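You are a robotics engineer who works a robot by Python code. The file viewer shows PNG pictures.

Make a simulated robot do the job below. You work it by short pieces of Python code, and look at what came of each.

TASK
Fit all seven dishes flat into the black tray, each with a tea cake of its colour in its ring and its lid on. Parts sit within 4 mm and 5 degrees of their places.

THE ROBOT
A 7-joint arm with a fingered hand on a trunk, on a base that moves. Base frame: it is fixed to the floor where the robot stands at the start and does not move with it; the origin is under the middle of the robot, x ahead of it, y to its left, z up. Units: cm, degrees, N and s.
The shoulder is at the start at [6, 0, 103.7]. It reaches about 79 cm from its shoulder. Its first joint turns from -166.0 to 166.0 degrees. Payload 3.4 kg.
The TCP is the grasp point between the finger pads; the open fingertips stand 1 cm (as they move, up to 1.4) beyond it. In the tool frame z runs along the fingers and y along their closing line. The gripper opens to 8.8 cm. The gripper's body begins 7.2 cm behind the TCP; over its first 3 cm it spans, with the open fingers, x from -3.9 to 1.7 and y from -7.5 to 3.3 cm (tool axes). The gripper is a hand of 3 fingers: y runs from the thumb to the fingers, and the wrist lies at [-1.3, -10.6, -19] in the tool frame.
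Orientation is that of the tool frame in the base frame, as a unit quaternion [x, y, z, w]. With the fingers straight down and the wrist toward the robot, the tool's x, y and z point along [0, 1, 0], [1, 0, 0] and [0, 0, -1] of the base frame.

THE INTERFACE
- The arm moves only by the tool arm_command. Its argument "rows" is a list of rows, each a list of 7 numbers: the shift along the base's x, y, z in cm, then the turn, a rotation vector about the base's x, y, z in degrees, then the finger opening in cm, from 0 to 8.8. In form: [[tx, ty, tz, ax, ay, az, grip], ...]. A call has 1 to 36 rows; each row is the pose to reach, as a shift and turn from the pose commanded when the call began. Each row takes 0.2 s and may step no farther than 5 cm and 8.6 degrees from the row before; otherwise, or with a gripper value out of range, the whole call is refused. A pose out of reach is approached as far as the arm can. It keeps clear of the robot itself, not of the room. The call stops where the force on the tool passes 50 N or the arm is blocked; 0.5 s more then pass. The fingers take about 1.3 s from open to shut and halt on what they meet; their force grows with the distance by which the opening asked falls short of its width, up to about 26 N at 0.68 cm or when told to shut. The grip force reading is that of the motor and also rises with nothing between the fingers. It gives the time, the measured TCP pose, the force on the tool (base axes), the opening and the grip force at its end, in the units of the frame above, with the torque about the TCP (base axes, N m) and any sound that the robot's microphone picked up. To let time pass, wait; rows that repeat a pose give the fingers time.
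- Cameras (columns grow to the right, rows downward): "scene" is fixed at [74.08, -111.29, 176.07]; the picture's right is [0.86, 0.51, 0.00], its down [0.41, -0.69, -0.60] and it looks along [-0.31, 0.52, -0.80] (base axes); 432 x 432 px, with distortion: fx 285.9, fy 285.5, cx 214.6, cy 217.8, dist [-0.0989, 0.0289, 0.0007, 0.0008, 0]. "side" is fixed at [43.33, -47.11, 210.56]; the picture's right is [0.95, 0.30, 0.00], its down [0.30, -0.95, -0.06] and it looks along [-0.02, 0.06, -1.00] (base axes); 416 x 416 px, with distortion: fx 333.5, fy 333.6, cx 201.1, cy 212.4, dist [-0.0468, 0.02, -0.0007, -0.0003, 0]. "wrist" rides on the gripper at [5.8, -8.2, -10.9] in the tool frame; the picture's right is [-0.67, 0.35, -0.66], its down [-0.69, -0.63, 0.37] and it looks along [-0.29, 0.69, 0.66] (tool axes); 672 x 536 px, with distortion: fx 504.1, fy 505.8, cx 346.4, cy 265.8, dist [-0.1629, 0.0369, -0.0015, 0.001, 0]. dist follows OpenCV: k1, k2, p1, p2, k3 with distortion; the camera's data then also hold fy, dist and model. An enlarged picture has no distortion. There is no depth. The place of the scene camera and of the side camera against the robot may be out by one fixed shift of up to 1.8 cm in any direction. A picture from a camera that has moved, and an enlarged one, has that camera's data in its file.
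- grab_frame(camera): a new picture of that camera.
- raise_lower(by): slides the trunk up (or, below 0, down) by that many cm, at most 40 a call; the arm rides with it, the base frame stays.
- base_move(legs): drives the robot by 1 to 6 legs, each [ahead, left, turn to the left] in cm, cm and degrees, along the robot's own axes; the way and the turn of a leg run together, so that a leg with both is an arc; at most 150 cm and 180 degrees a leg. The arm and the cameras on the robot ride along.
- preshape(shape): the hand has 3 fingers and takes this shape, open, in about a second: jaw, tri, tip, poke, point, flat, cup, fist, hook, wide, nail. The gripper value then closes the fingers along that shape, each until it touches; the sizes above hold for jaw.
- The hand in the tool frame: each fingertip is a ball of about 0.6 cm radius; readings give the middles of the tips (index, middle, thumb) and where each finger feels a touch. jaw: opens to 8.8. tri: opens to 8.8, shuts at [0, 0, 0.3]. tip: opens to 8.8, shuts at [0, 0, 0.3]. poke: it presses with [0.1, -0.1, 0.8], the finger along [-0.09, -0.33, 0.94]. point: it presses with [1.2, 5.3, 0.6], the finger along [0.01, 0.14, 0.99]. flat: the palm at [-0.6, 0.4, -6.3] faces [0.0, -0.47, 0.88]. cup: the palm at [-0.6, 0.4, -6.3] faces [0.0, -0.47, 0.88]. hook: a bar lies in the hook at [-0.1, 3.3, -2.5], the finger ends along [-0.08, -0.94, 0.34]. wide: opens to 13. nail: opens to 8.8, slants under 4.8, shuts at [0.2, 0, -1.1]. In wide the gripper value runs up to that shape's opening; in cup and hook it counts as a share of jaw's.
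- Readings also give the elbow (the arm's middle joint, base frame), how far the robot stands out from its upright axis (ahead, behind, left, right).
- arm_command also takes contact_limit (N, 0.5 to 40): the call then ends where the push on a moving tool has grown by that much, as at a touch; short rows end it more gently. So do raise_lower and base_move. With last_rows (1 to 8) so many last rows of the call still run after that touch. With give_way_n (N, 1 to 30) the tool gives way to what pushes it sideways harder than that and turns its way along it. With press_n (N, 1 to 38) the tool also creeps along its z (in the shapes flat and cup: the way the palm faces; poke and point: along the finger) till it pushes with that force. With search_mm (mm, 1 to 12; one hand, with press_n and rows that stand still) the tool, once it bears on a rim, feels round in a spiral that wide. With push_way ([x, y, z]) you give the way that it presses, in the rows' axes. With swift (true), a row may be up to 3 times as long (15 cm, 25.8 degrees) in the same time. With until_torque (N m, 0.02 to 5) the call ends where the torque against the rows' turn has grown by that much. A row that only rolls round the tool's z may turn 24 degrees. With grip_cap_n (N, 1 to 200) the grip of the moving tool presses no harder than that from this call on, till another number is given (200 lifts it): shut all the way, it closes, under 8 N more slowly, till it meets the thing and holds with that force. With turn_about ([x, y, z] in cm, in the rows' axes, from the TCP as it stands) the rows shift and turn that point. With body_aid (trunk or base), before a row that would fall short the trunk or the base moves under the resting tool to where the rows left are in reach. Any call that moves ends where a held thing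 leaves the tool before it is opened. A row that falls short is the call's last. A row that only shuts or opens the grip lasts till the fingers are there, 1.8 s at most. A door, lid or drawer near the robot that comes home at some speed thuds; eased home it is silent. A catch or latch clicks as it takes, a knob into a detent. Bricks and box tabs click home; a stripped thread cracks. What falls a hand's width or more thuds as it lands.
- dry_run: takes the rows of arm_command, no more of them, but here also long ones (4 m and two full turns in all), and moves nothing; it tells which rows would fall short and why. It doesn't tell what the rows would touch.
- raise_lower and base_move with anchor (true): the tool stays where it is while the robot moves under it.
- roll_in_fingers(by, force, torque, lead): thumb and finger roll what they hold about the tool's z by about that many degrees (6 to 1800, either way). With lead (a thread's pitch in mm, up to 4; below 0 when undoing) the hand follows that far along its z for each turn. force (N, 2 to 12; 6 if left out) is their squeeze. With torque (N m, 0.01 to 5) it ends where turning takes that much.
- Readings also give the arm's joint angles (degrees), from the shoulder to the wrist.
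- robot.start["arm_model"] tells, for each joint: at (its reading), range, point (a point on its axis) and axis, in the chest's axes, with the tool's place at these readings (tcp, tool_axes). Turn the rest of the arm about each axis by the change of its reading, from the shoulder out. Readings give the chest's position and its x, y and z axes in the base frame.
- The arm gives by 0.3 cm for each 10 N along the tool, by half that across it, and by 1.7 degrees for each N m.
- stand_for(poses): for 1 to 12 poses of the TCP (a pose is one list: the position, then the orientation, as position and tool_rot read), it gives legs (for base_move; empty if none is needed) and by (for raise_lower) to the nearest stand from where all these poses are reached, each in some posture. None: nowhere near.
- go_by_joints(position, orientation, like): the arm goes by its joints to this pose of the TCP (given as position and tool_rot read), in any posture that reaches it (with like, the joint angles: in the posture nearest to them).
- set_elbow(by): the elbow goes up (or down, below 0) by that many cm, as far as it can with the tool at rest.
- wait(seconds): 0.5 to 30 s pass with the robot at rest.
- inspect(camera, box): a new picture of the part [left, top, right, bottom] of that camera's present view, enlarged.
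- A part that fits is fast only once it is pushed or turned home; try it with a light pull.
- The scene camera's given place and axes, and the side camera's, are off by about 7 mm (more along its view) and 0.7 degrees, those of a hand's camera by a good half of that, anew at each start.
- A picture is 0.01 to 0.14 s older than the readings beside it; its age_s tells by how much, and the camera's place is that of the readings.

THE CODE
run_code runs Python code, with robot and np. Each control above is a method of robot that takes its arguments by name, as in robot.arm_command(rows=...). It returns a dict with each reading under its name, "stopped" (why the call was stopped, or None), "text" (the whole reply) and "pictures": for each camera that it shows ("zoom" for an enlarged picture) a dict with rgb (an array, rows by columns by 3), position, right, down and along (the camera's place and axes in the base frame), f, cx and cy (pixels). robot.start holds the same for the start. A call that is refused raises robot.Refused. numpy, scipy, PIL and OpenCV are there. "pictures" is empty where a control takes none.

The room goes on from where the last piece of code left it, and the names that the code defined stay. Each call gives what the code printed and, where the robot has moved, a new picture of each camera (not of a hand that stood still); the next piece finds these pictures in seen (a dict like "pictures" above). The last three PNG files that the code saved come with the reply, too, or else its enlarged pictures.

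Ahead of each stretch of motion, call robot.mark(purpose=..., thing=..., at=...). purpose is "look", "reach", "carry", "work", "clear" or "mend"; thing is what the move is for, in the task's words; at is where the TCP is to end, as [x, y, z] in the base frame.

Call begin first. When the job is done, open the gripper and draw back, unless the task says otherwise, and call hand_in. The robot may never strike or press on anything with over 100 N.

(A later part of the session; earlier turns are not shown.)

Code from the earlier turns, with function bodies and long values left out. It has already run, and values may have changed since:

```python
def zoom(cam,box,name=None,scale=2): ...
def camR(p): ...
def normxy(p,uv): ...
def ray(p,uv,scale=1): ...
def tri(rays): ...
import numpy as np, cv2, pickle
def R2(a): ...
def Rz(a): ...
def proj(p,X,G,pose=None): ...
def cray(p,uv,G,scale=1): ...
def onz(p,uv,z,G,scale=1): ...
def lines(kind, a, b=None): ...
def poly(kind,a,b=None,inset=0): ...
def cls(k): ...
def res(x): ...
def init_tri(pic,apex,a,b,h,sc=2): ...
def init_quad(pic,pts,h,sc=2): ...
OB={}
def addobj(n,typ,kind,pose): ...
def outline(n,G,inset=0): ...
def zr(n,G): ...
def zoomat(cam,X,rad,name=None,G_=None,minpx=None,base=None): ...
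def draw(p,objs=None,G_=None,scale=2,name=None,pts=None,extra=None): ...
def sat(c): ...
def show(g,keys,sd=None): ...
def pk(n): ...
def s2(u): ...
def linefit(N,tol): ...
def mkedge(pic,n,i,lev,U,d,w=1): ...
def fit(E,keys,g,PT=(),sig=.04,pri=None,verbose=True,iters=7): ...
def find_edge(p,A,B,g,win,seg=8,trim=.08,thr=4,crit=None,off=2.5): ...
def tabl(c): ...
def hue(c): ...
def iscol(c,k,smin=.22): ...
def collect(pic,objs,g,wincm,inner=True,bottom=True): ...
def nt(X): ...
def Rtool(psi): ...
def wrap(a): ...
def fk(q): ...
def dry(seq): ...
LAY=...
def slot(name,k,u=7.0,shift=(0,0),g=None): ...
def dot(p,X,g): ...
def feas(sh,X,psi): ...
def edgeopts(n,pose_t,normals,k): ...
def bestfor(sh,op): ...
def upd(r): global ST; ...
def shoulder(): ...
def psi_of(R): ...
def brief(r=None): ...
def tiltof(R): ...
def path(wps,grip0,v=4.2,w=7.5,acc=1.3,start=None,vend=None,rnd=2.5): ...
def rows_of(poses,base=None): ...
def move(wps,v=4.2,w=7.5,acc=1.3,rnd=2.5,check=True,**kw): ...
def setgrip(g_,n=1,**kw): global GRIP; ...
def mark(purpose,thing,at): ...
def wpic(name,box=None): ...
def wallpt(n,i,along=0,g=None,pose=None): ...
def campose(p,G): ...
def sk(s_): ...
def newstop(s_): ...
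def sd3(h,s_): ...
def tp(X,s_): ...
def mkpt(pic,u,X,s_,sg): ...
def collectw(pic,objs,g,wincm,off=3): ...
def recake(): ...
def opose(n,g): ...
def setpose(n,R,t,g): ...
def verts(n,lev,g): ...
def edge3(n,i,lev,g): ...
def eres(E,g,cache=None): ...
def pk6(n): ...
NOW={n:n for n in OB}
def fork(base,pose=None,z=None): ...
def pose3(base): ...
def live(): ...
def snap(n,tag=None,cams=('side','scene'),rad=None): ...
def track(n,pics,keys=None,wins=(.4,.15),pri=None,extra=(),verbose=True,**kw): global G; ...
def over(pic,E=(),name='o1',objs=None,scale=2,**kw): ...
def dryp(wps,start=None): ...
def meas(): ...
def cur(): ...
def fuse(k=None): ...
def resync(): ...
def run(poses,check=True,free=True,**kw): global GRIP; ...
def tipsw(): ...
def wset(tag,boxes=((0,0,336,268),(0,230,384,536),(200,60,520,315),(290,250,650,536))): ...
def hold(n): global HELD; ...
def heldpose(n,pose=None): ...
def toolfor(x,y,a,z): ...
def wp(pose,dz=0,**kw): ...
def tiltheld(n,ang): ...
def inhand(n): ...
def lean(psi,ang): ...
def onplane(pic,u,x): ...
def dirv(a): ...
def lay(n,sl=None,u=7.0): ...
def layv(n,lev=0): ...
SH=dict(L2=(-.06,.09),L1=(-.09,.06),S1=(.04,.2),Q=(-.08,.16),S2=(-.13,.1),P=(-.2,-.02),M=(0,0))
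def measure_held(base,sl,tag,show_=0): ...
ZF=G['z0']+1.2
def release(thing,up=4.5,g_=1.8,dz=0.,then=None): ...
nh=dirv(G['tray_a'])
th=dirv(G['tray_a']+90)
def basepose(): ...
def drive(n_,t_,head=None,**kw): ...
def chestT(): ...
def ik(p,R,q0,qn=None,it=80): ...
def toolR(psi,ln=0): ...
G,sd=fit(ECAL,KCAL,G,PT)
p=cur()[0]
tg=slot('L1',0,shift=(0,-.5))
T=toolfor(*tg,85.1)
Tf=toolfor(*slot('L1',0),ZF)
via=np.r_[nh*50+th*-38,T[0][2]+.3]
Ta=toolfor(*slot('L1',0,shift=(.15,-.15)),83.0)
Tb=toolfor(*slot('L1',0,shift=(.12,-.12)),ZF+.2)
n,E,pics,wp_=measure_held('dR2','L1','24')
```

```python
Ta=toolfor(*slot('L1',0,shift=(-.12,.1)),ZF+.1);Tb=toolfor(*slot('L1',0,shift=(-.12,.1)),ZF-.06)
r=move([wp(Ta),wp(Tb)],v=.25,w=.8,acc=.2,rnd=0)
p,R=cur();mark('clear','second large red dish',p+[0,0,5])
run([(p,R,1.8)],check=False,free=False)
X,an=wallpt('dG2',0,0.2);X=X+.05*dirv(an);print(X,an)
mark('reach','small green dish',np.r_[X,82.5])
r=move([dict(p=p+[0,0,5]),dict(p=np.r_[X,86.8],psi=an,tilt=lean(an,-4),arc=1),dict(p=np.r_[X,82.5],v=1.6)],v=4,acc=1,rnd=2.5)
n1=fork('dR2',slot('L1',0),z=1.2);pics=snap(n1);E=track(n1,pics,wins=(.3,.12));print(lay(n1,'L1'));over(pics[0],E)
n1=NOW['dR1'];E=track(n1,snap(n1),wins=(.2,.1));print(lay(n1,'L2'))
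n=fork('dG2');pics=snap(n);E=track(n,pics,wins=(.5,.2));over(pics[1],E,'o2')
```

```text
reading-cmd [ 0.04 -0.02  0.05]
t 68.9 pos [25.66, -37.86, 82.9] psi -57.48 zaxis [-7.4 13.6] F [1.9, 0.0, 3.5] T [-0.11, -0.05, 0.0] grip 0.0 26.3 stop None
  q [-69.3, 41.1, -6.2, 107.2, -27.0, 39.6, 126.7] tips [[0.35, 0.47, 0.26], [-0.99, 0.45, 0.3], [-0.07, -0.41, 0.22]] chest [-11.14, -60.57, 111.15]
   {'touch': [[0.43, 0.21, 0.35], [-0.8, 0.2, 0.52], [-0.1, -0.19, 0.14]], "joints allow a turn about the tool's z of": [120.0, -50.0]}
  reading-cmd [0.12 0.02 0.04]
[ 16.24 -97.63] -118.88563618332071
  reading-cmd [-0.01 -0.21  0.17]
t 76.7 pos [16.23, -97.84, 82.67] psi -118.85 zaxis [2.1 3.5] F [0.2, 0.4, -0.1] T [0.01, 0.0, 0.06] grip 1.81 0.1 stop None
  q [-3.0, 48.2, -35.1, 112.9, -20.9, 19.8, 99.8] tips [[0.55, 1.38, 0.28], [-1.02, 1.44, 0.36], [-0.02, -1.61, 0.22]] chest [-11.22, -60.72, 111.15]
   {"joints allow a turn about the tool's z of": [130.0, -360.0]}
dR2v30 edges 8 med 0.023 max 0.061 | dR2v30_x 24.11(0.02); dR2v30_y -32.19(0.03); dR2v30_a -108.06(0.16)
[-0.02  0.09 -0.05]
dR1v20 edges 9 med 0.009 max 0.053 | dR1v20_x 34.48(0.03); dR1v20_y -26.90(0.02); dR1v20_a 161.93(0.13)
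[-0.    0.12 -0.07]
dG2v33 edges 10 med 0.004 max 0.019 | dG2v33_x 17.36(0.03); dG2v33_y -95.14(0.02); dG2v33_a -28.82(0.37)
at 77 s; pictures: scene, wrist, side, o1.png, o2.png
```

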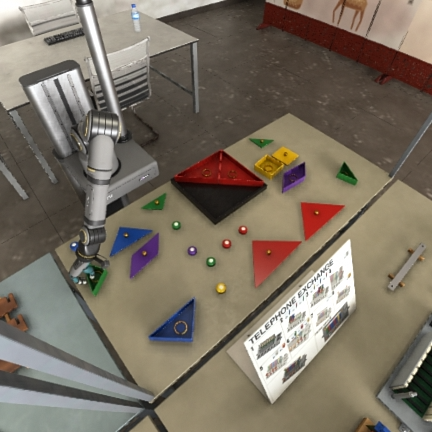

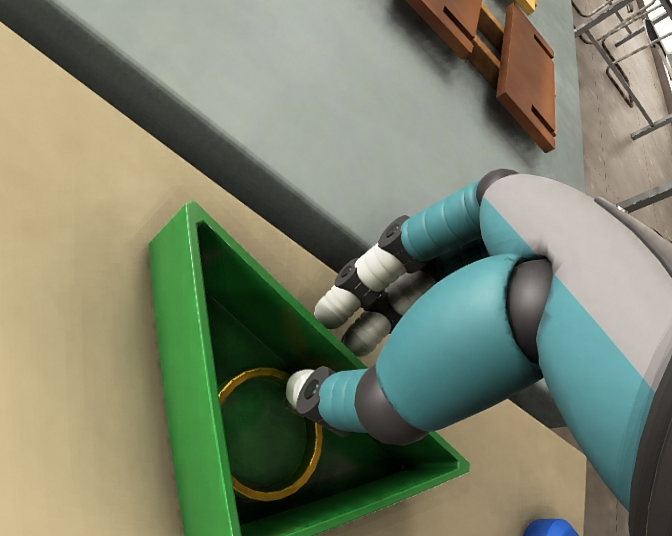

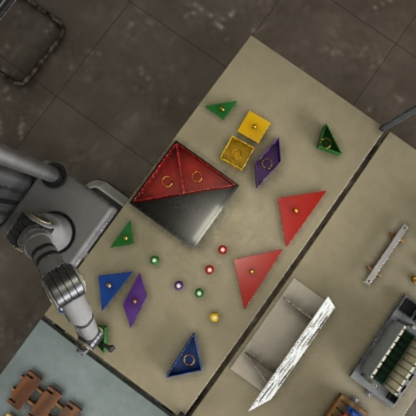

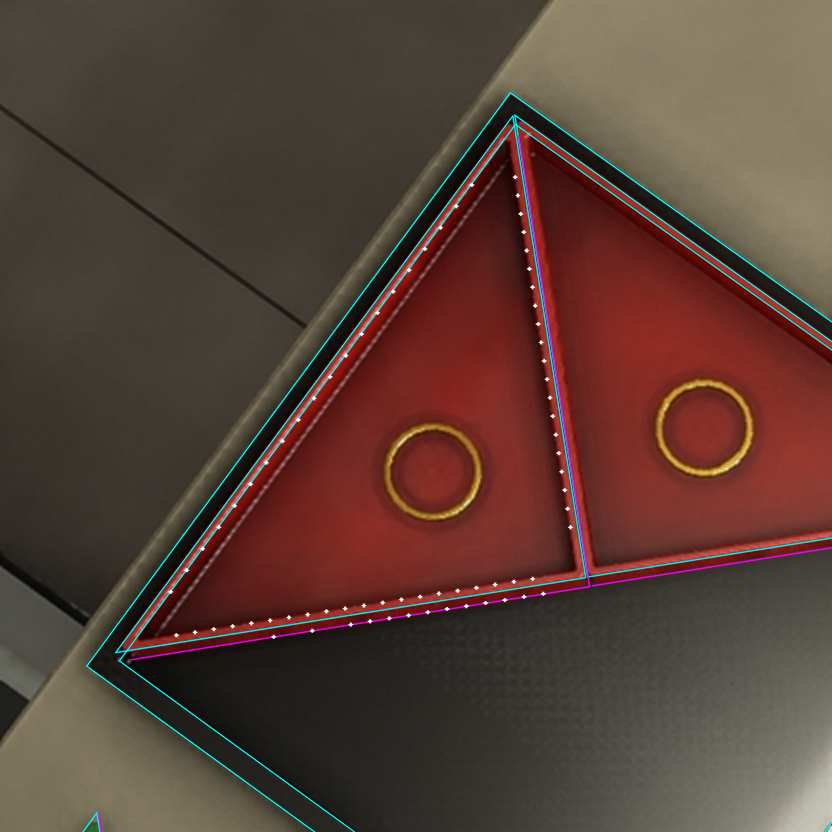

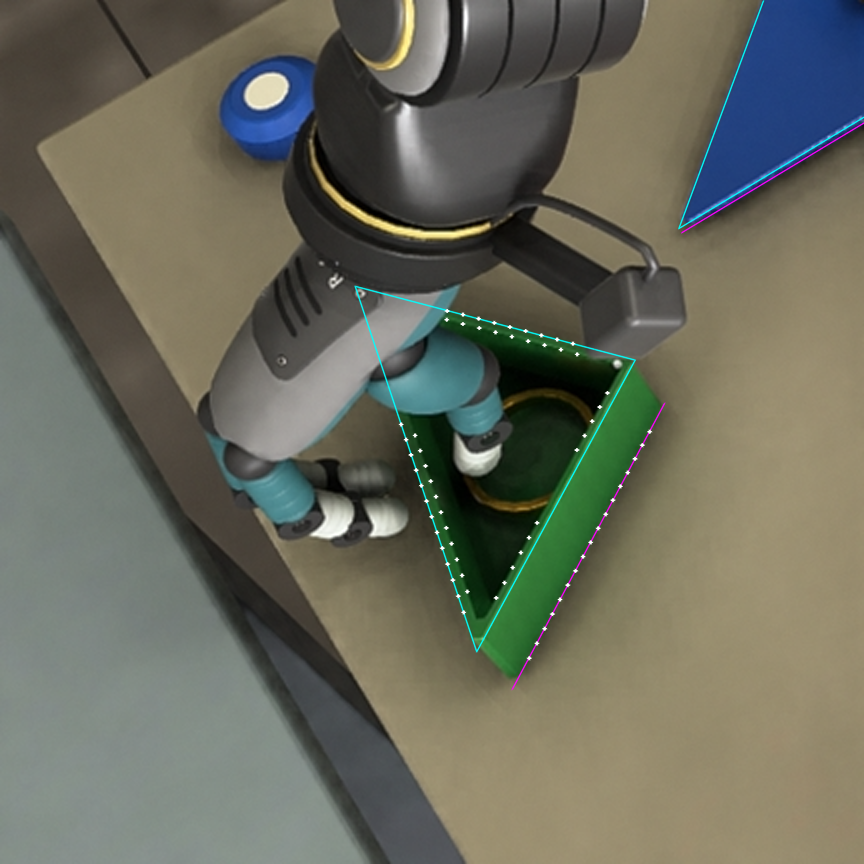

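```python
setgrip(0,2)
hold(n);p=cur()[0]
Tf=toolfor(*slot('S1',0),ZF);T=toolfor(*slot('S1',0,shift=(.3,-.6)),86.2)
mark('carry','small green dish',Tf[0])
stand=nh*21+th*8;rel=T[0].copy();rel[:2]+=shoulder()[:2]-stand
r=move([dict(p=p+[0,0,4]),dict(p=rel,psi=psi_of(T[1]),tilt=tiltof(T[1]))],v=3,w=6.5,acc=.6,rnd=2)
n=fork('dG2');heldpose(n);pics=snap(n);s_,wp_=wset('25')
E=track(n,pics,pk6(n),wins=(.6,.2),verbose=False,pri={k:(G[k],3) for k in pk6(n)[4:]})
E=track(n,pics+wp_,pk6(n)+sk(s_),wins=(.3,.12));inhand(n);print(verts(n,0,G));over(pics[1],E);hold(n)
```

```text
t 78.4 pos [16.22, -97.83, 82.65] psi -118.85 zaxis [2.1 3.5] F [0.9, 0.0, 1.1] T [0.0, 0.01, 0.01] grip 0.0 25.6 stop None
  q [-3.1, 48.2, -35.1, 112.9, -20.9, 19.8, 99.8] tips [[0.42, 0.41, 0.29], [-0.96, 0.3, 0.22], [0.03, -0.66, 0.15]] chest [-11.21, -60.73, 111.15]
   {'mean force': [-0.14, -0.14, 0.1], 'touch': [[0.5, 0.04, 0.37], [-0.97, -0.01, 0.27], [-0.04, -0.32, 0.14]], "joints allow a turn about the tool's z of": [130.0, -360.0]}
  reading-cmd [-0.1  -0.04  0.04]
t 83.5 pos [19.49, -96.66, 88.74] psi -18.33 zaxis [-3.5  1. ] F [-0.1, 0.4, -1.5] T [0.0, 0.01, -0.03] grip 0.0 26.1 stop None
  q [15.2, 34.5, -34.2, 116.7, -94.1, -39.0, 66.1] tips [[0.42, 0.41, 0.29], [-0.96, 0.3, 0.22], [0.03, -0.66, 0.15]] chest [-11.24, -60.74, 111.15]
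   {'touch': [[0.47, 0.13, 0.32], [-1.06, -0.15, 0.34], [-0.03, -0.21, 0.19]], "joints allow a turn about the tool's z of": [220.0, -310.0]}
dG2v35 edges 23 med 0.013 max 0.026 | dG2v35_x 16.72(0.03); dG2v35_y -95.59(0.03); dG2v35_a 65.74(0.19); dG2v35_z 6.49(0.04); dG2v35_rx 1.36(0.31); dG2v35_ry 5.11(0.60); p25_dx -0.00(0.03); p25_dy 0.01(0.03); p25_dz -0.05(0.05); p25_ax 0.01(0.06); p25_ay 0.00(0.06); p25_az 0.01(0.06)
dish up in tool: tilt about x 1.3 about y 0.3
[[  16.48 -103.01   86.36]
 [  22.11  -90.5    86.15]
 [  13.07  -93.94   86.88]]
at 84 s; pictures: scene, wrist, side, o1.png
```

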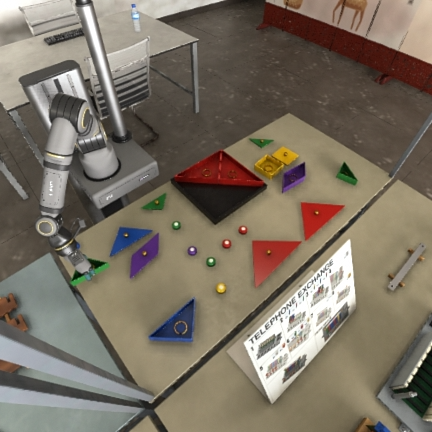

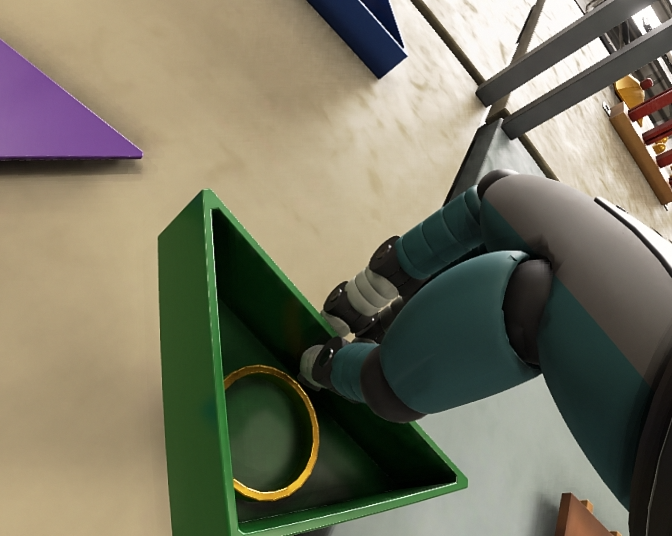

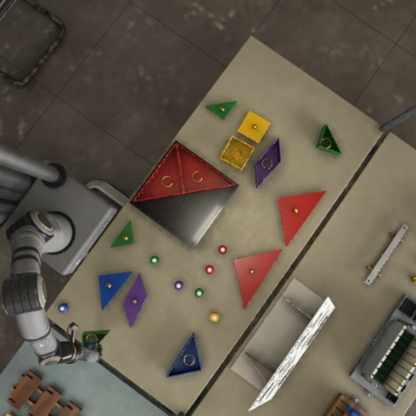

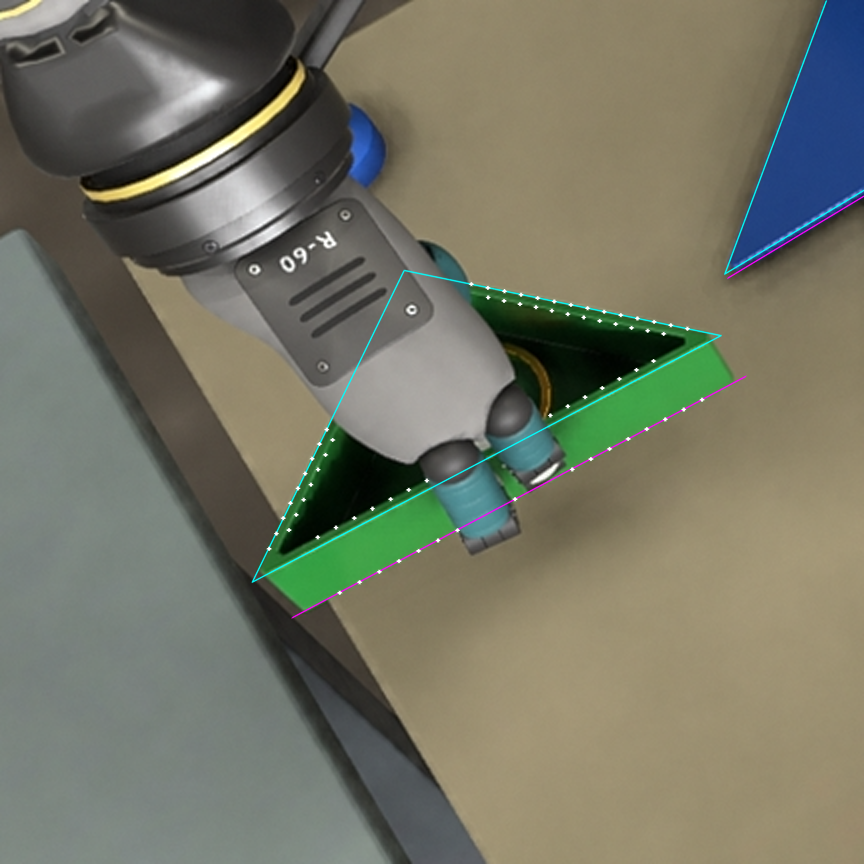

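```python
drive(21,7)
n,E,pics,wp_=measure_held('dG2','S1','26')
```

```text
t 87.4 pos [47.5, -34.16, 88.73] psi -19.15 zaxis [-3.5  1.2] F [0.4, -0.6, -0.9] T [0.03, -0.04, 0.02] grip 0.0 26.3 stop None
  q [15.1, 34.4, -34.3, 116.8, -94.0, -38.9, 66.1] tips [[0.6, 0.28, 0.31], [-0.81, 0.34, 0.32], [0.13, -0.56, 0.16]] chest [17.22, 2.1, 111.11]
   {'touch': [[0.58, 0.08, 0.26], [-0.84, 0.02, 0.28], [0.05, -0.37, 0.2]]}
shoulder [21.86  7.23] (array([17.22,  2.1 ]), np.float64(-18.826312300910256)) [16.94, 1.84, -18.6]
dG2v37 edges 22 med 0.010 max 0.043 | dG2v37_x 44.54(0.02); dG2v37_y -33.14(0.03); dG2v37_a 66.52(0.21); dG2v37_z 6.53(0.05); dG2v37_rx 2.39(0.32); dG2v37_ry 5.35(0.45); p26_dx 0.00(0.03); p26_dy 0.08(0.03); p26_dz -0.02(0.05); p26_ax 0.01(0.06); p26_ay 0.00(0.06); p26_az 0.01(0.06)
dish up in tool: tilt about x 2.1 about y -0.5
off slot [ 0.39 -1.5  -5.48] want (0.04, 0.2)
[[13.65 -1.6  86.26]
 [14.96 12.05 86.28]
 [ 7.52  5.88 86.97]]
at 87 s; pictures: scene, wrist, side, o1.png
```

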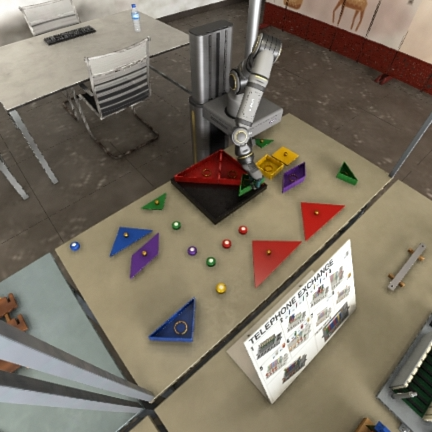

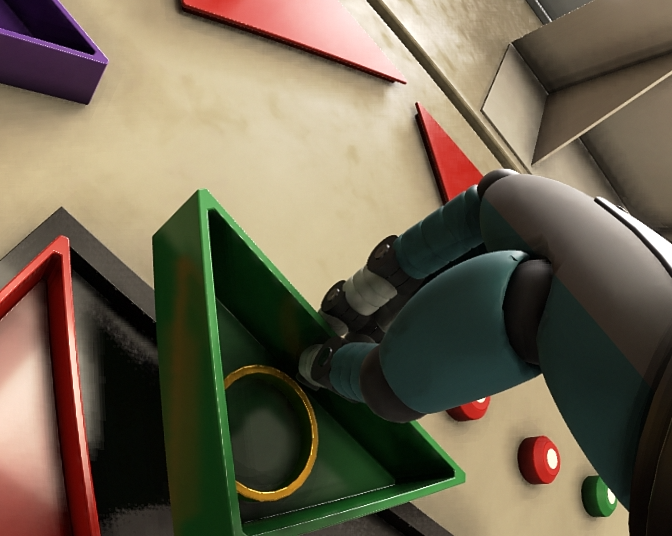

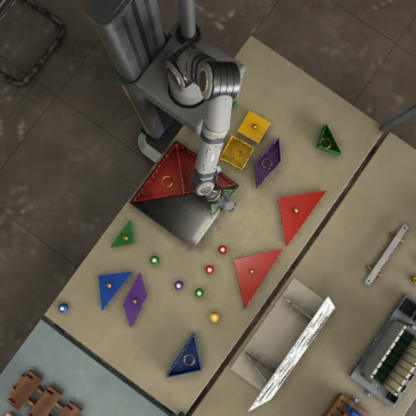

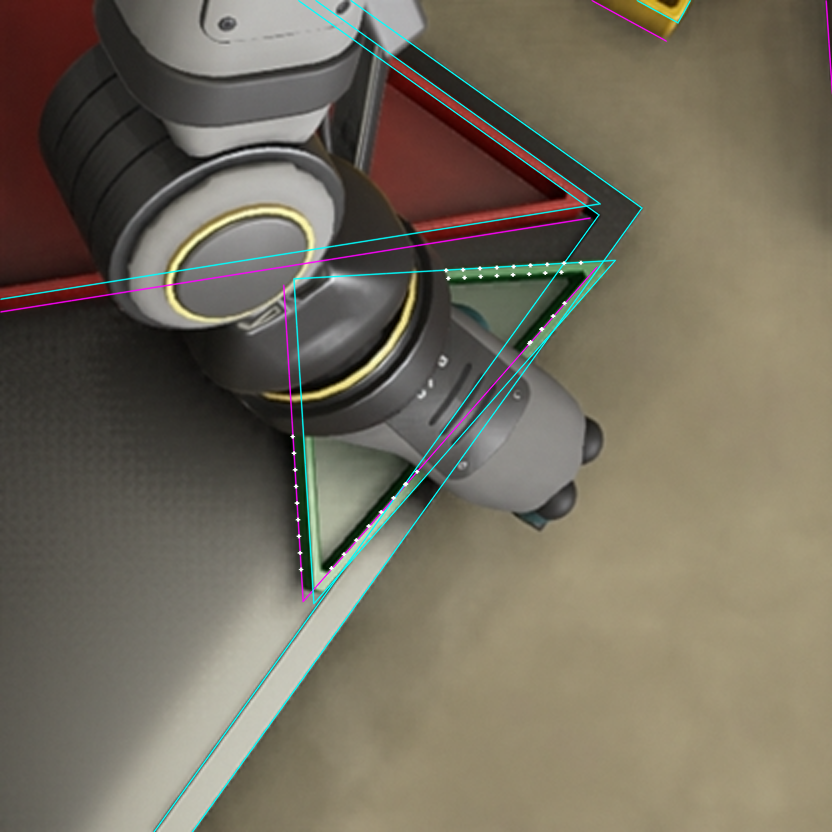

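```python
Ta=toolfor(*slot('S1',0,shift=(-.35,-1.0)),84.4);Tb=toolfor(*slot('S1',0,shift=(-.35,-.9)),82.2);Tc=toolfor(*slot('S1',0,shift=(-.15,-.3)),ZF+.25)
r=move([wp(Ta),wp(Tb),wp(Tc,v=.5)],v=1.0,w=2.5,acc=.35,rnd=.6)
n,E,pics,wp_=measure_held('dG2','S1','27')
```

```text
reading-cmd [-0.16 -0.23  0.02]
t 89.8 pos [47.05, -32.72, 83.97] psi -13.55 zaxis [ 1.8 -1. ] F [-0.2, -0.9, -1.3] T [-0.01, 0.0, -0.02] grip 0.0 26.1 stop None
  q [21.7, 41.6, -28.4, 119.8, -76.5, -45.2, 41.3] tips [[0.65, 0.36, 0.36], [-0.85, 0.28, 0.32], [0.13, -0.56, 0.16]] chest [17.22, 2.11, 111.11]
   {'touch': [[0.61, 0.13, 0.27], [-0.88, -0.05, 0.36], [-0.01, -0.36, 0.12]], "joints allow a turn about the tool's z of": [250.0, -300.0]}
dG2v39 edges 21 med 0.016 max 0.055 | dG2v39_x 44.31(0.03); dG2v39_y -31.96(0.04); dG2v39_a 71.63(0.23); dG2v39_z 1.53(0.07); dG2v39_rx -1.87(0.44); dG2v39_ry 0.80(0.56); p27_dx 0.11(0.03); p27_dy -0.00(0.05); p27_dz 0.00(0.06); p27_ax 0.00(0.06); p27_ay -0.02(0.06); p27_az 0.01(0.06)
dish up in tool: tilt about x 2.4 about y 1.4
off slot [-0.18 -0.45 -0.37] want (0.04, 0.2)
[[13.71 -0.33 81.8 ]
 [13.8  13.38 81.31]
 [ 6.9   6.57 81.57]]
at 90 s; pictures: scene, wrist, side, o1.png
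```

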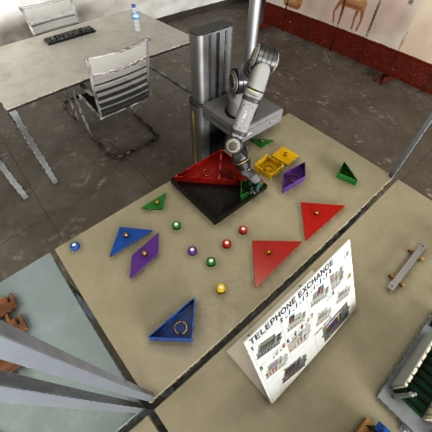

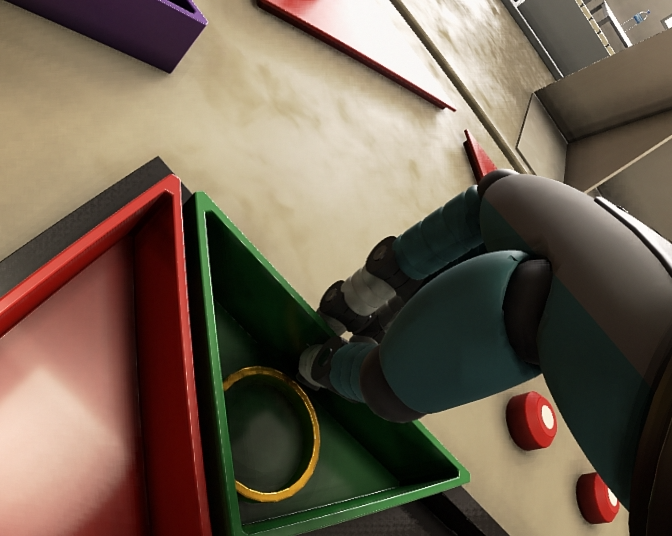

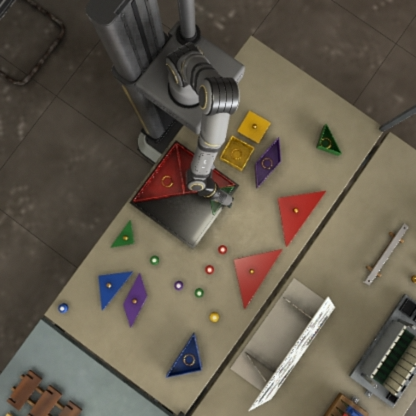

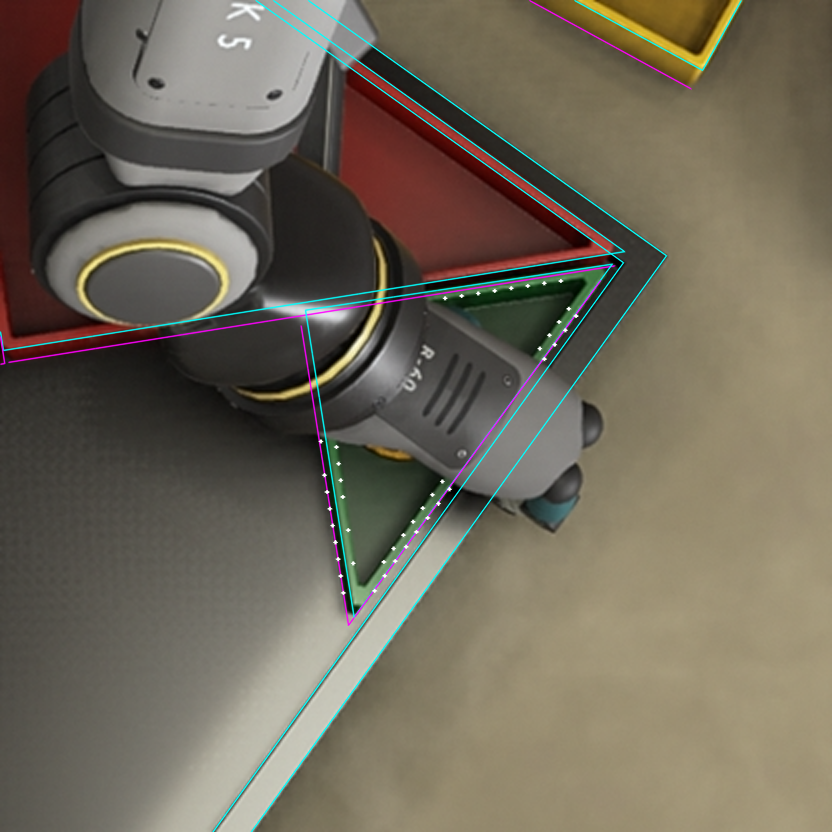

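```python
G[n+'_rx']*=.4;G[n+'_ry']*=.4;hold(n)
Ta=toolfor(*slot('S1',0,shift=(.04,.2)),ZF+.2);Tb=toolfor(*slot('S1',0,shift=(.04,.2)),ZF-.03)
r=move([wp(Ta),wp(Tb)],v=.3,w=.8,acc=.2,rnd=0)
n=fork('dG2',slot('S1',0,shift=(.04,.2)),z=1.2);pics=snap(n);E=track(n,pics,wins=(.3,.12));print(lay(n,'S1'));over(pics[1],E)
lib12=r'''
def handballs(open_):
    y=open_/2+.62;out=[]
    for x,e in [(.5,0),(-.95,.15)]:
        pts=np.array([[x,y,.35,.62],[x*1.05,y+1.0+e,-.65,.75],[x*1.15,y+1.7+e,-2.7,.85],[x*1.2,2.2,-6.5,.9]])
        for a,b in zip(pts,pts[1:]):out+=[a+t*(b-a) for t in (0,.33,.66)]
    pts=np.array([[0,-y,.27,.62],[0,-y-.5,-1.6,.75],[0,-2.7-open_*.15,-4,1.]])
    for a,b in zip(pts,pts[1:]):out+=[a+t*(b-a) for t in (0,.33,.66)]
    return np.array(out)
def segd(P,A,B):
    t=np.clip((P-A)@(B-A)/((B-A)@(B-A)),0,1);return np.linalg.norm(P-(A+t[:,None]*(B-A)),axis=1)
def clearance(p,R,open_,skip=(),balls=None):
    Hb=handballs(open_) if balls is None else balls;Pw=p+R.apply(Hb[:,:3]);out={}
    for b,n in NOW.items():
        if b in skip:continue
        typ=OB[n][0];V=verts(n,1,G);top=V[:,2].max();w=G['wT'] if typ=='tray' else .3
        Vm=outline(n,G,w/2);d=np.min([segd(Pw[:,:2],Vm[i],Vm[(i+1)%len(Vm)]) for i in range(len(Vm))],0)-w/2
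        if typ=='lid':
            ins=np.array([cv2.pointPolygonTest(Vm.astype(np.float32),(float(a),float(c)),False)>0 for a,c in Pw[:,:2]]);d[ins]=0
        c=np.hypot(np.maximum(d,0),np.maximum(Pw[:,2]-top,0))-Hb[:,3]
        if typ=='lid':c=np.minimum(c,np.hypot(np.maximum(np.linalg.norm(Pw[:,:2]-pose3(b)[:2],axis=1)-.85,0),np.maximum(Pw[:,2]-top-1.7,0))-Hb[:,3])
        if c.min()<1.5:out[b]=round(float(c.min()),2)
    return out
'''
open('lib12.py','w').write(lib12);exec(lib12)
for i in range(4):
    X,an=wallpt('dY',i,.2);print(i,X,round(an),clearance(np.r_[X,82.3],toolR(an+5,-6),1.5))
```

```text
reading-cmd [0.01 0.02 0.07]
t 90.9 pos [47.55, -32.04, 83.67] psi -13.07 zaxis [ 2.  -0.5] F [0.1, 0.0, -0.4] T [-0.02, 0.02, -0.01] grip 0.0 25.7 stop None
  q [21.5, 42.0, -27.8, 119.9, -76.3, -45.4, 41.3] tips [[0.65, 0.36, 0.36], [-0.85, 0.28, 0.32], [0.13, -0.56, 0.16]] chest [17.22, 2.11, 111.11]
   {'touch': [[0.6, 0.17, 0.26], [-0.9, -0.07, 0.32], [-0.1, -0.34, 0.21]], "joints allow a turn about the tool's z of": [250.0, -300.0]}
dG2v41 edges 8 med 0.008 max 0.044 | dG2v41_x 44.79(0.02); dG2v41_y -31.30(0.04); dG2v41_a 72.08(0.33)
[0.07 0.32 0.09]
0 [ 45.57 -18.22] -101 {'dR1': 1.48, 'dY': 0.51, 'tray': 1.31}
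1 [ 50.98 -14.25] -11 {'dY': 0.51, 'dP': -0.17}
2 [47.01 -8.84] 79 {'dY': 0.51, 'lY': 1.19}
3 [ 41.6  -12.81] 169 {'dY': 0.51}
at 91 s; pictures: scene, wrist, side, o1.png
```

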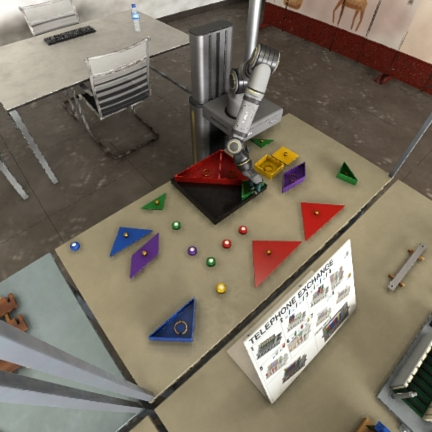

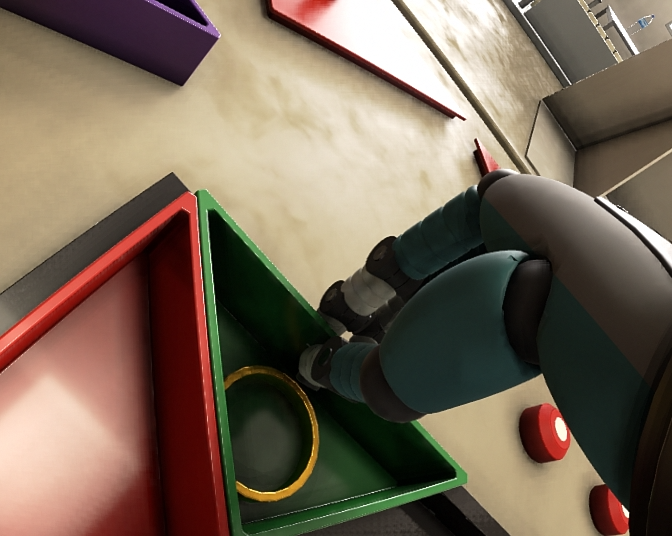

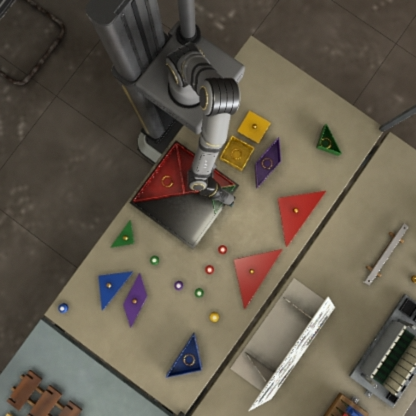

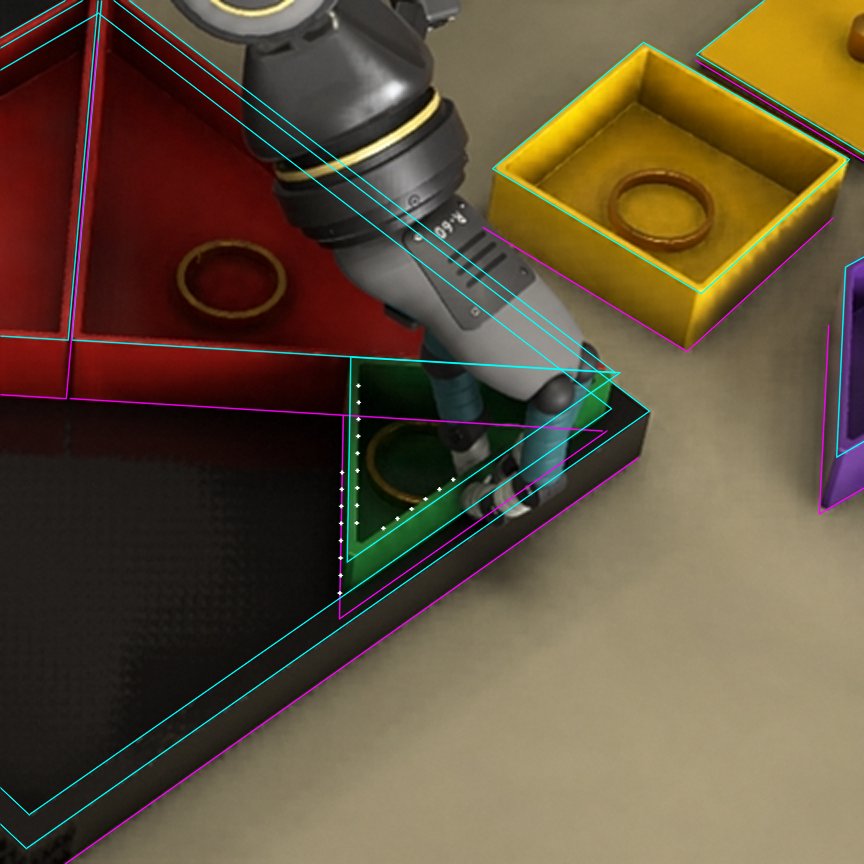

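```python
p,R=cur();p=p+np.r_[R2(G['tray_a'])@[-.02,-.14],-.03]
run([(p,R,0.)],check=False,free=False)
mark('clear','small green dish',p+[0,0,4])
run([(p,R,1.5)],check=False,free=False)
n=fork('dY');E=track(n,snap(n),wins=(.4,.15))
X,an=wallpt(n,0,.2)
mark('reach','yellow dish',np.r_[X,82.2])
r=move([dict(p=p+[0,0,3.8]),dict(p=np.r_[X,87],psi=an+4,tilt=lean(an+4,-6),grip=1.8,arc=.5),dict(p=np.r_[X,82.2],v=1.6)],v=3.5,acc=.9,rnd=2)
n1=NOW['dG2'];pics=snap(n1);E=track(n1,pics,wins=(.3,.12));print(lay(n1,'S1'));over(pics[0],E)
pics=snap(n);E=track(n,pics,wins=(.4,.15));over(pics[1],E,'o2')
```

```text
reading-cmd [0.06 0.14 0.07]
  reading-cmd [0.05 0.17 0.05]
dYv43 edges 13 med 0.011 max 0.073 | dYv43_x 46.28(0.01); dYv43_y -13.52(0.02); dYv43_a -11.21(0.26)
  reading-cmd [ 0.04 -0.03 -0.09]
t 96.4 pos [45.59, -18.24, 82.11] psi -97.12 zaxis [0.6 6. ] F [0.8, -0.4, 0.6] T [-0.03, 0.01, 0.0] grip 1.64 0.1 stop None
  q [-48.8, 45.7, -49.8, 140.6, 24.9, 5.3, 63.1] tips [[0.45, 1.53, 0.38], [-0.88, 1.51, 0.35], [-0.07, -1.53, 0.39]] chest [17.25, 2.12, 111.09]
   {"joints allow a turn about the tool's z of": [180.0, -20.0]}
dG2v41 edges 8 med 0.020 max 0.053 | dG2v41_x 44.75(0.02); dG2v41_y -31.30(0.03); dG2v41_a 72.07(0.34)
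[0.03 0.31 0.07]
dYv43 edges 10 med 0.014 max 0.032 | dYv43_x 46.28(0.02); dYv43_y -13.52(0.03); dYv43_a -11.14(0.32)
at 96 s; pictures: scene, wrist, side, o1.png, o2.png
```

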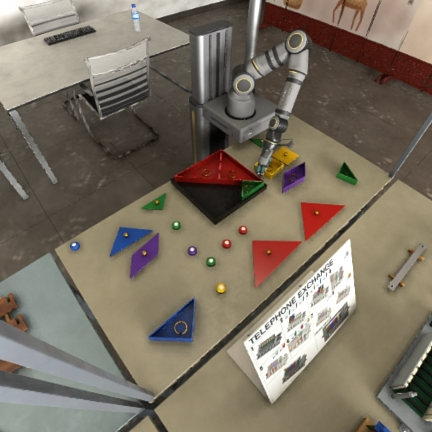

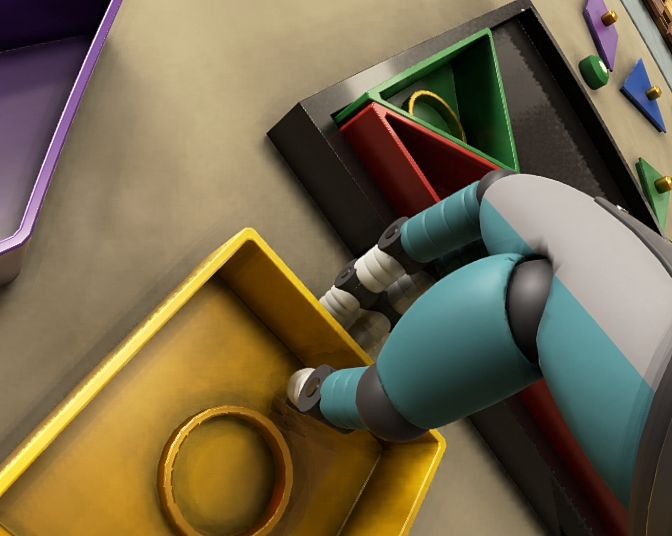

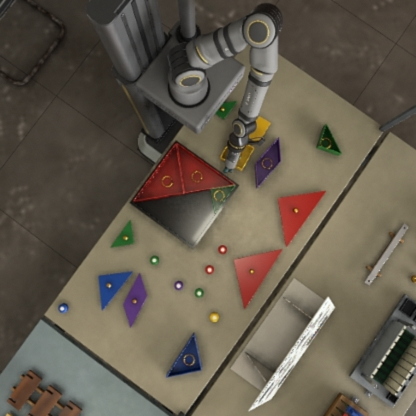

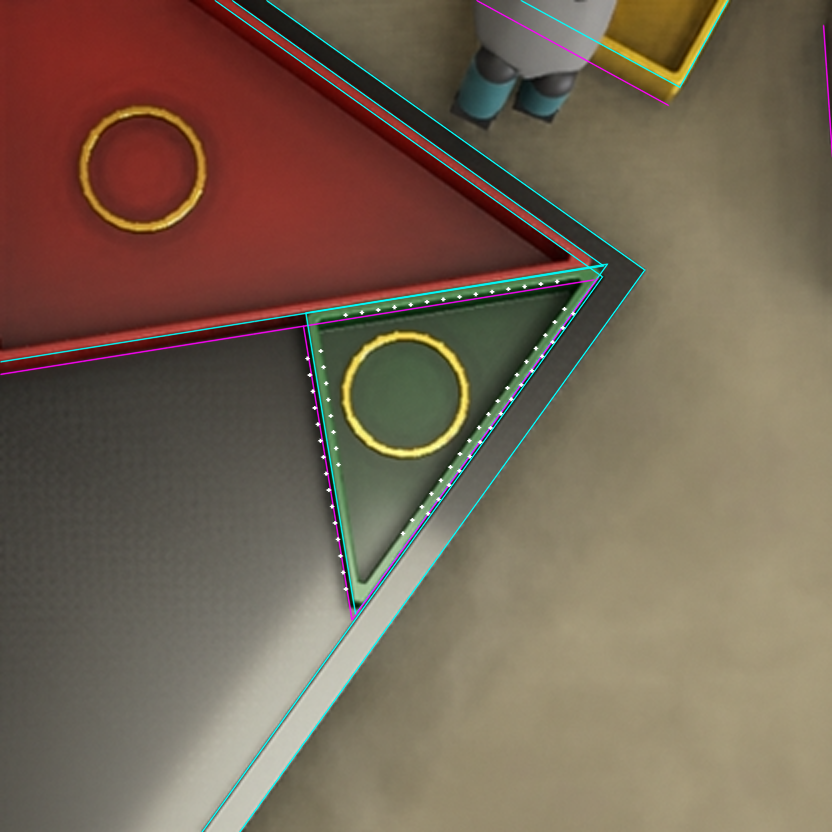

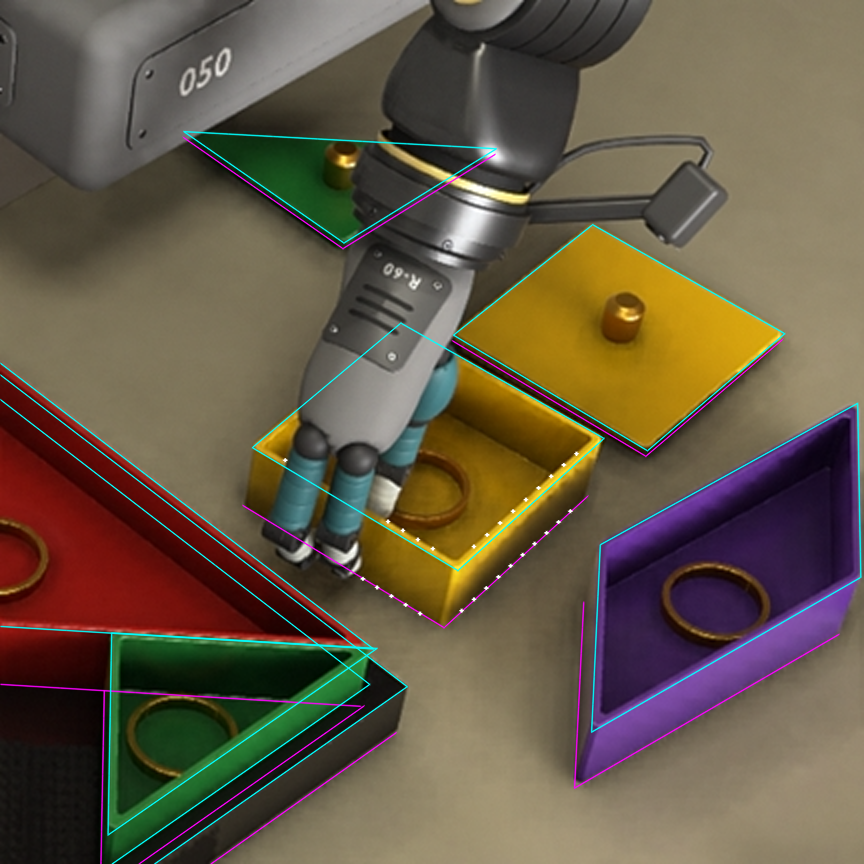

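```python
setgrip(0,2)
hold(n);p=cur()[0]
LAY['Q']=(1,0,45)   # edge 0 faces the far right corner
Tf=toolfor(*slot('Q',0),ZF);T=toolfor(*slot('Q',0,shift=(-.4,-1.3)),85.2);print(psi_of(T[1]))
mark('carry','yellow dish',Tf[0])
r=move([dict(p=p+[0,0,6.2]),wp(T,.6,arc=.5),wp(T)],v=3,w=5,acc=.55,rnd=2.5)
def measure_held(base,sl,tag,show_=0,near=('tray',)):
    n=fork(base);heldpose(n);pics=snap(n);s_,wp_=wset(tag);t0={k:G[k] for k in pk6(n)[4:]}
    E=track(n,pics,pk6(n),wins=(.6,.2),verbose=False,pri={k:(v,2) for k,v in t0.items()})
    ex=sum([collectw(p,[NOW[b] for b in near],G,.25) for p in wp_],[])
    E=track(n,pics+wp_,pk6(n)+sk(s_),wins=(.3,.12),extra=ex,pri={k:(v,2) for k,v in t0.items()});inhand(n);print('off slot',lay(n,sl),'want',SH[sl]);print(layv(n));over(pics[show_],E);hold(n)
    return n,E,pics,wp_
n,E,pics,wp_=measure_held('dY','Q','28')
```

```text
t 97.8 pos [45.58, -18.22, 82.07] psi -97.13 zaxis [0.5 6. ] F [0.2, -0.2, -0.3] T [-0.1, 0.02, 0.0] grip 0.01 25.6 stop None
  q [-48.8, 45.8, -49.7, 140.6, 25.0, 5.2, 63.2] tips [[0.64, 0.43, 0.39], [-0.56, 0.49, 0.26], [0.04, -0.4, 0.22]] chest [17.25, 2.12, 111.08]
   {'mean force': [0.18, -0.46, 0.21], 'touch': [[0.55, 0.08, 0.41], [-0.61, 0.18, 0.3], [0.09, -0.11, 0.16]], "joints allow a turn about the tool's z of": [180.0, -20.0]}
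-59.050542088948156
  reading-cmd [-0.06  0.02  0.02]
t 101.4 pos [40.06, -42.2, 87.37] psi -58.98 zaxis [-3.  5.] F [0.4, 0.3, -0.9] T [-0.08, -0.02, 0.01] grip 0.01 26.0 stop None
  q [68.5, 34.5, 17.4, 112.6, -20.4, 4.1, 3.5] tips [[0.64, 0.3, 0.41], [-0.86, 0.4, 0.26], [0.02, -0.58, 0.16]] chest [17.2, 2.03, 111.14]
   {'touch': [[0.54, 0.05, 0.42], [-0.88, 0.13, 0.27], [0.01, -0.3, 0.19]], "joints allow a turn about the tool's z of": [160.0, -130.0]}
dYv47 edges 27 med 0.006 max 0.091 | dYv47_x 37.25(0.02); dYv47_y -38.11(0.04); dYv47_a 33.64(0.20); dYv47_z 5.10(0.06); dYv47_rx -0.25(0.66); dYv47_ry -0.56(0.47); p28_dx 0.01(0.02); p28_dy -0.05(0.04); p28_dz 0.04(0.04); p28_ax -0.02(0.06); p28_ay 0.00(0.06); p28_az 0.00(0.06)
dish up in tool: tilt about x -6.5 about y -0.4
off slot [-0.9  -1.49  6.64] want (-0.08, 0.16)
[[ 6.9  -8.36 85.15]
 [12.97 -0.69 85.2 ]
 [ 5.3   5.38 85.11]
 [-0.77 -2.29 85.06]]
at 101 s; pictures: scene, wrist, side, o1.png
```

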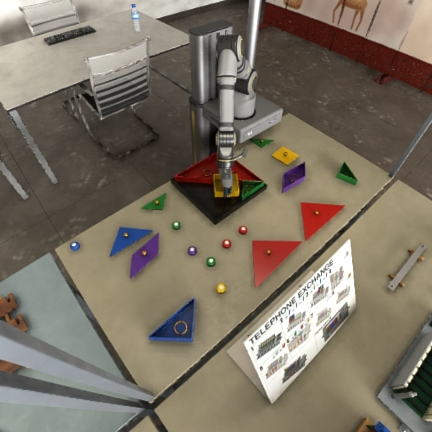

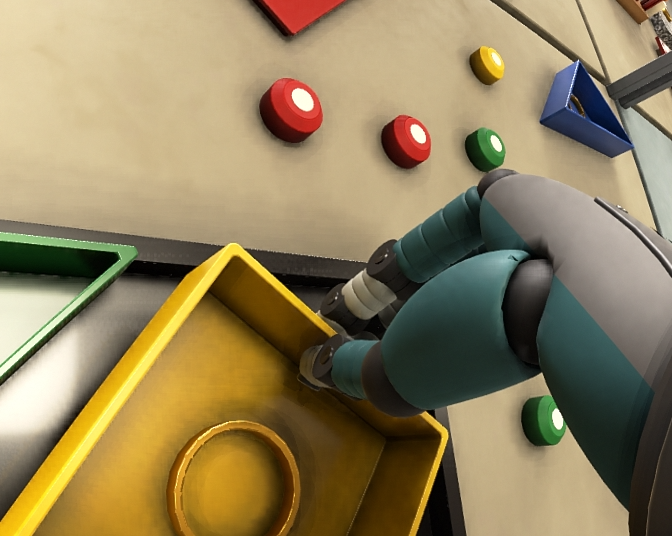

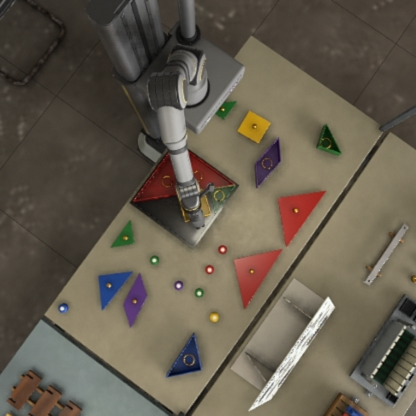

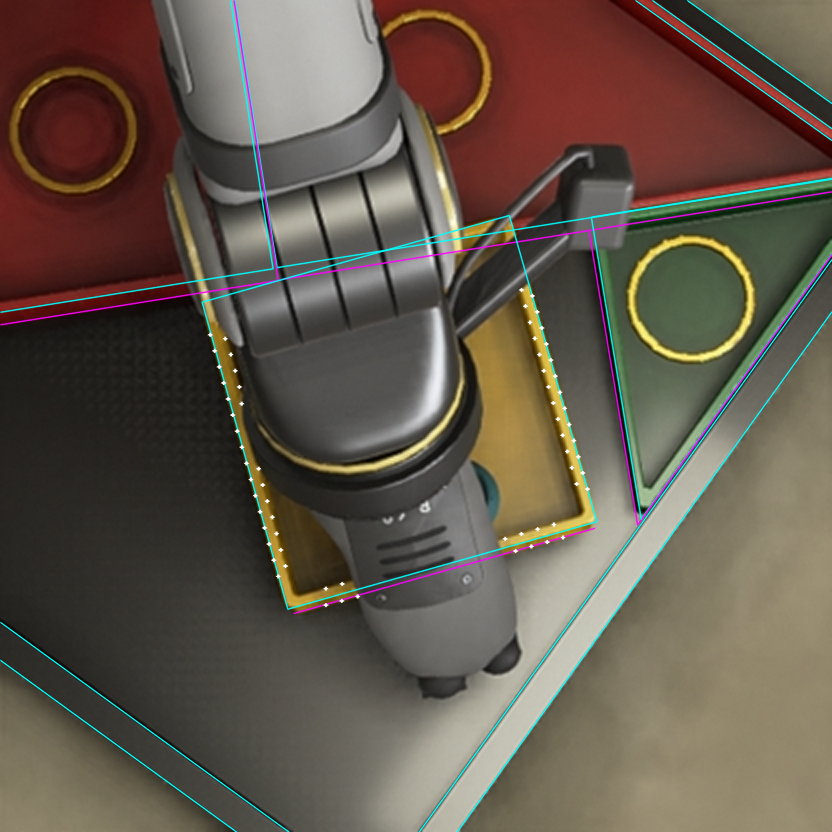

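```python
Ta=toolfor(*slot('Q',0,shift=(-.5,-1.3)),84.5);Tb=toolfor(*slot('Q',0,shift=(-.45,-1.1)),82.2);Tc=toolfor(*slot('Q',0,shift=(-.2,-.25)),ZF+.25)
r=move([wp(Ta),wp(Tb),wp(Tc,v=.5)],v=1.0,w=2.2,acc=.35,rnd=.6)
n,E,pics,wp_=measure_held('dY','Q','29',near=('tray','dG2'))
```

```text
reading-cmd [0.13 0.14 0.01]
t 103.7 pos [40.81, -41.43, 83.66] psi -65.85 zaxis [-2.9  5.6] F [-0.4, -0.9, -1.8] T [-0.08, -0.01, -0.02] grip 0.01 26.0 stop None
  q [51.1, 38.7, 1.3, 112.6, -15.2, -2.0, 12.0] tips [[0.64, 0.3, 0.41], [-0.86, 0.4, 0.26], [0.02, -0.58, 0.16]] chest [17.21, 2.04, 111.14]
   {'touch': [[0.54, 0.01, 0.38], [-0.9, 0.1, 0.33], [0.04, -0.33, 0.21]], "joints allow a turn about the tool's z of": [150.0, -140.0]}
dYv49 edges 28 med 0.012 max 0.056 | dYv49_x 38.43(0.02); dYv49_y -37.10(0.03); dYv49_a 26.74(0.23); dYv49_z 1.48(0.04); dYv49_rx -0.16(0.46); dYv49_ry 0.06(0.39); p29_dx -0.08(0.02); p29_dy 0.01(0.04); p29_dz -0.06(0.04); p29_ax 0.02(0.06); p29_ay 0.01(0.06); p29_az -0.01(0.06)
dish up in tool: tilt about x -6.6 about y -0.3
off slot [-0.09 -0.16 -0.25] want (-0.08, 0.16)
[[ 6.88 -7.08 81.53]
 [13.83 -0.19 81.51]
 [ 6.94  6.75 81.49]
 [-0.   -0.13 81.51]]
at 104 s; pictures: scene, wrist, side, o1.png
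```

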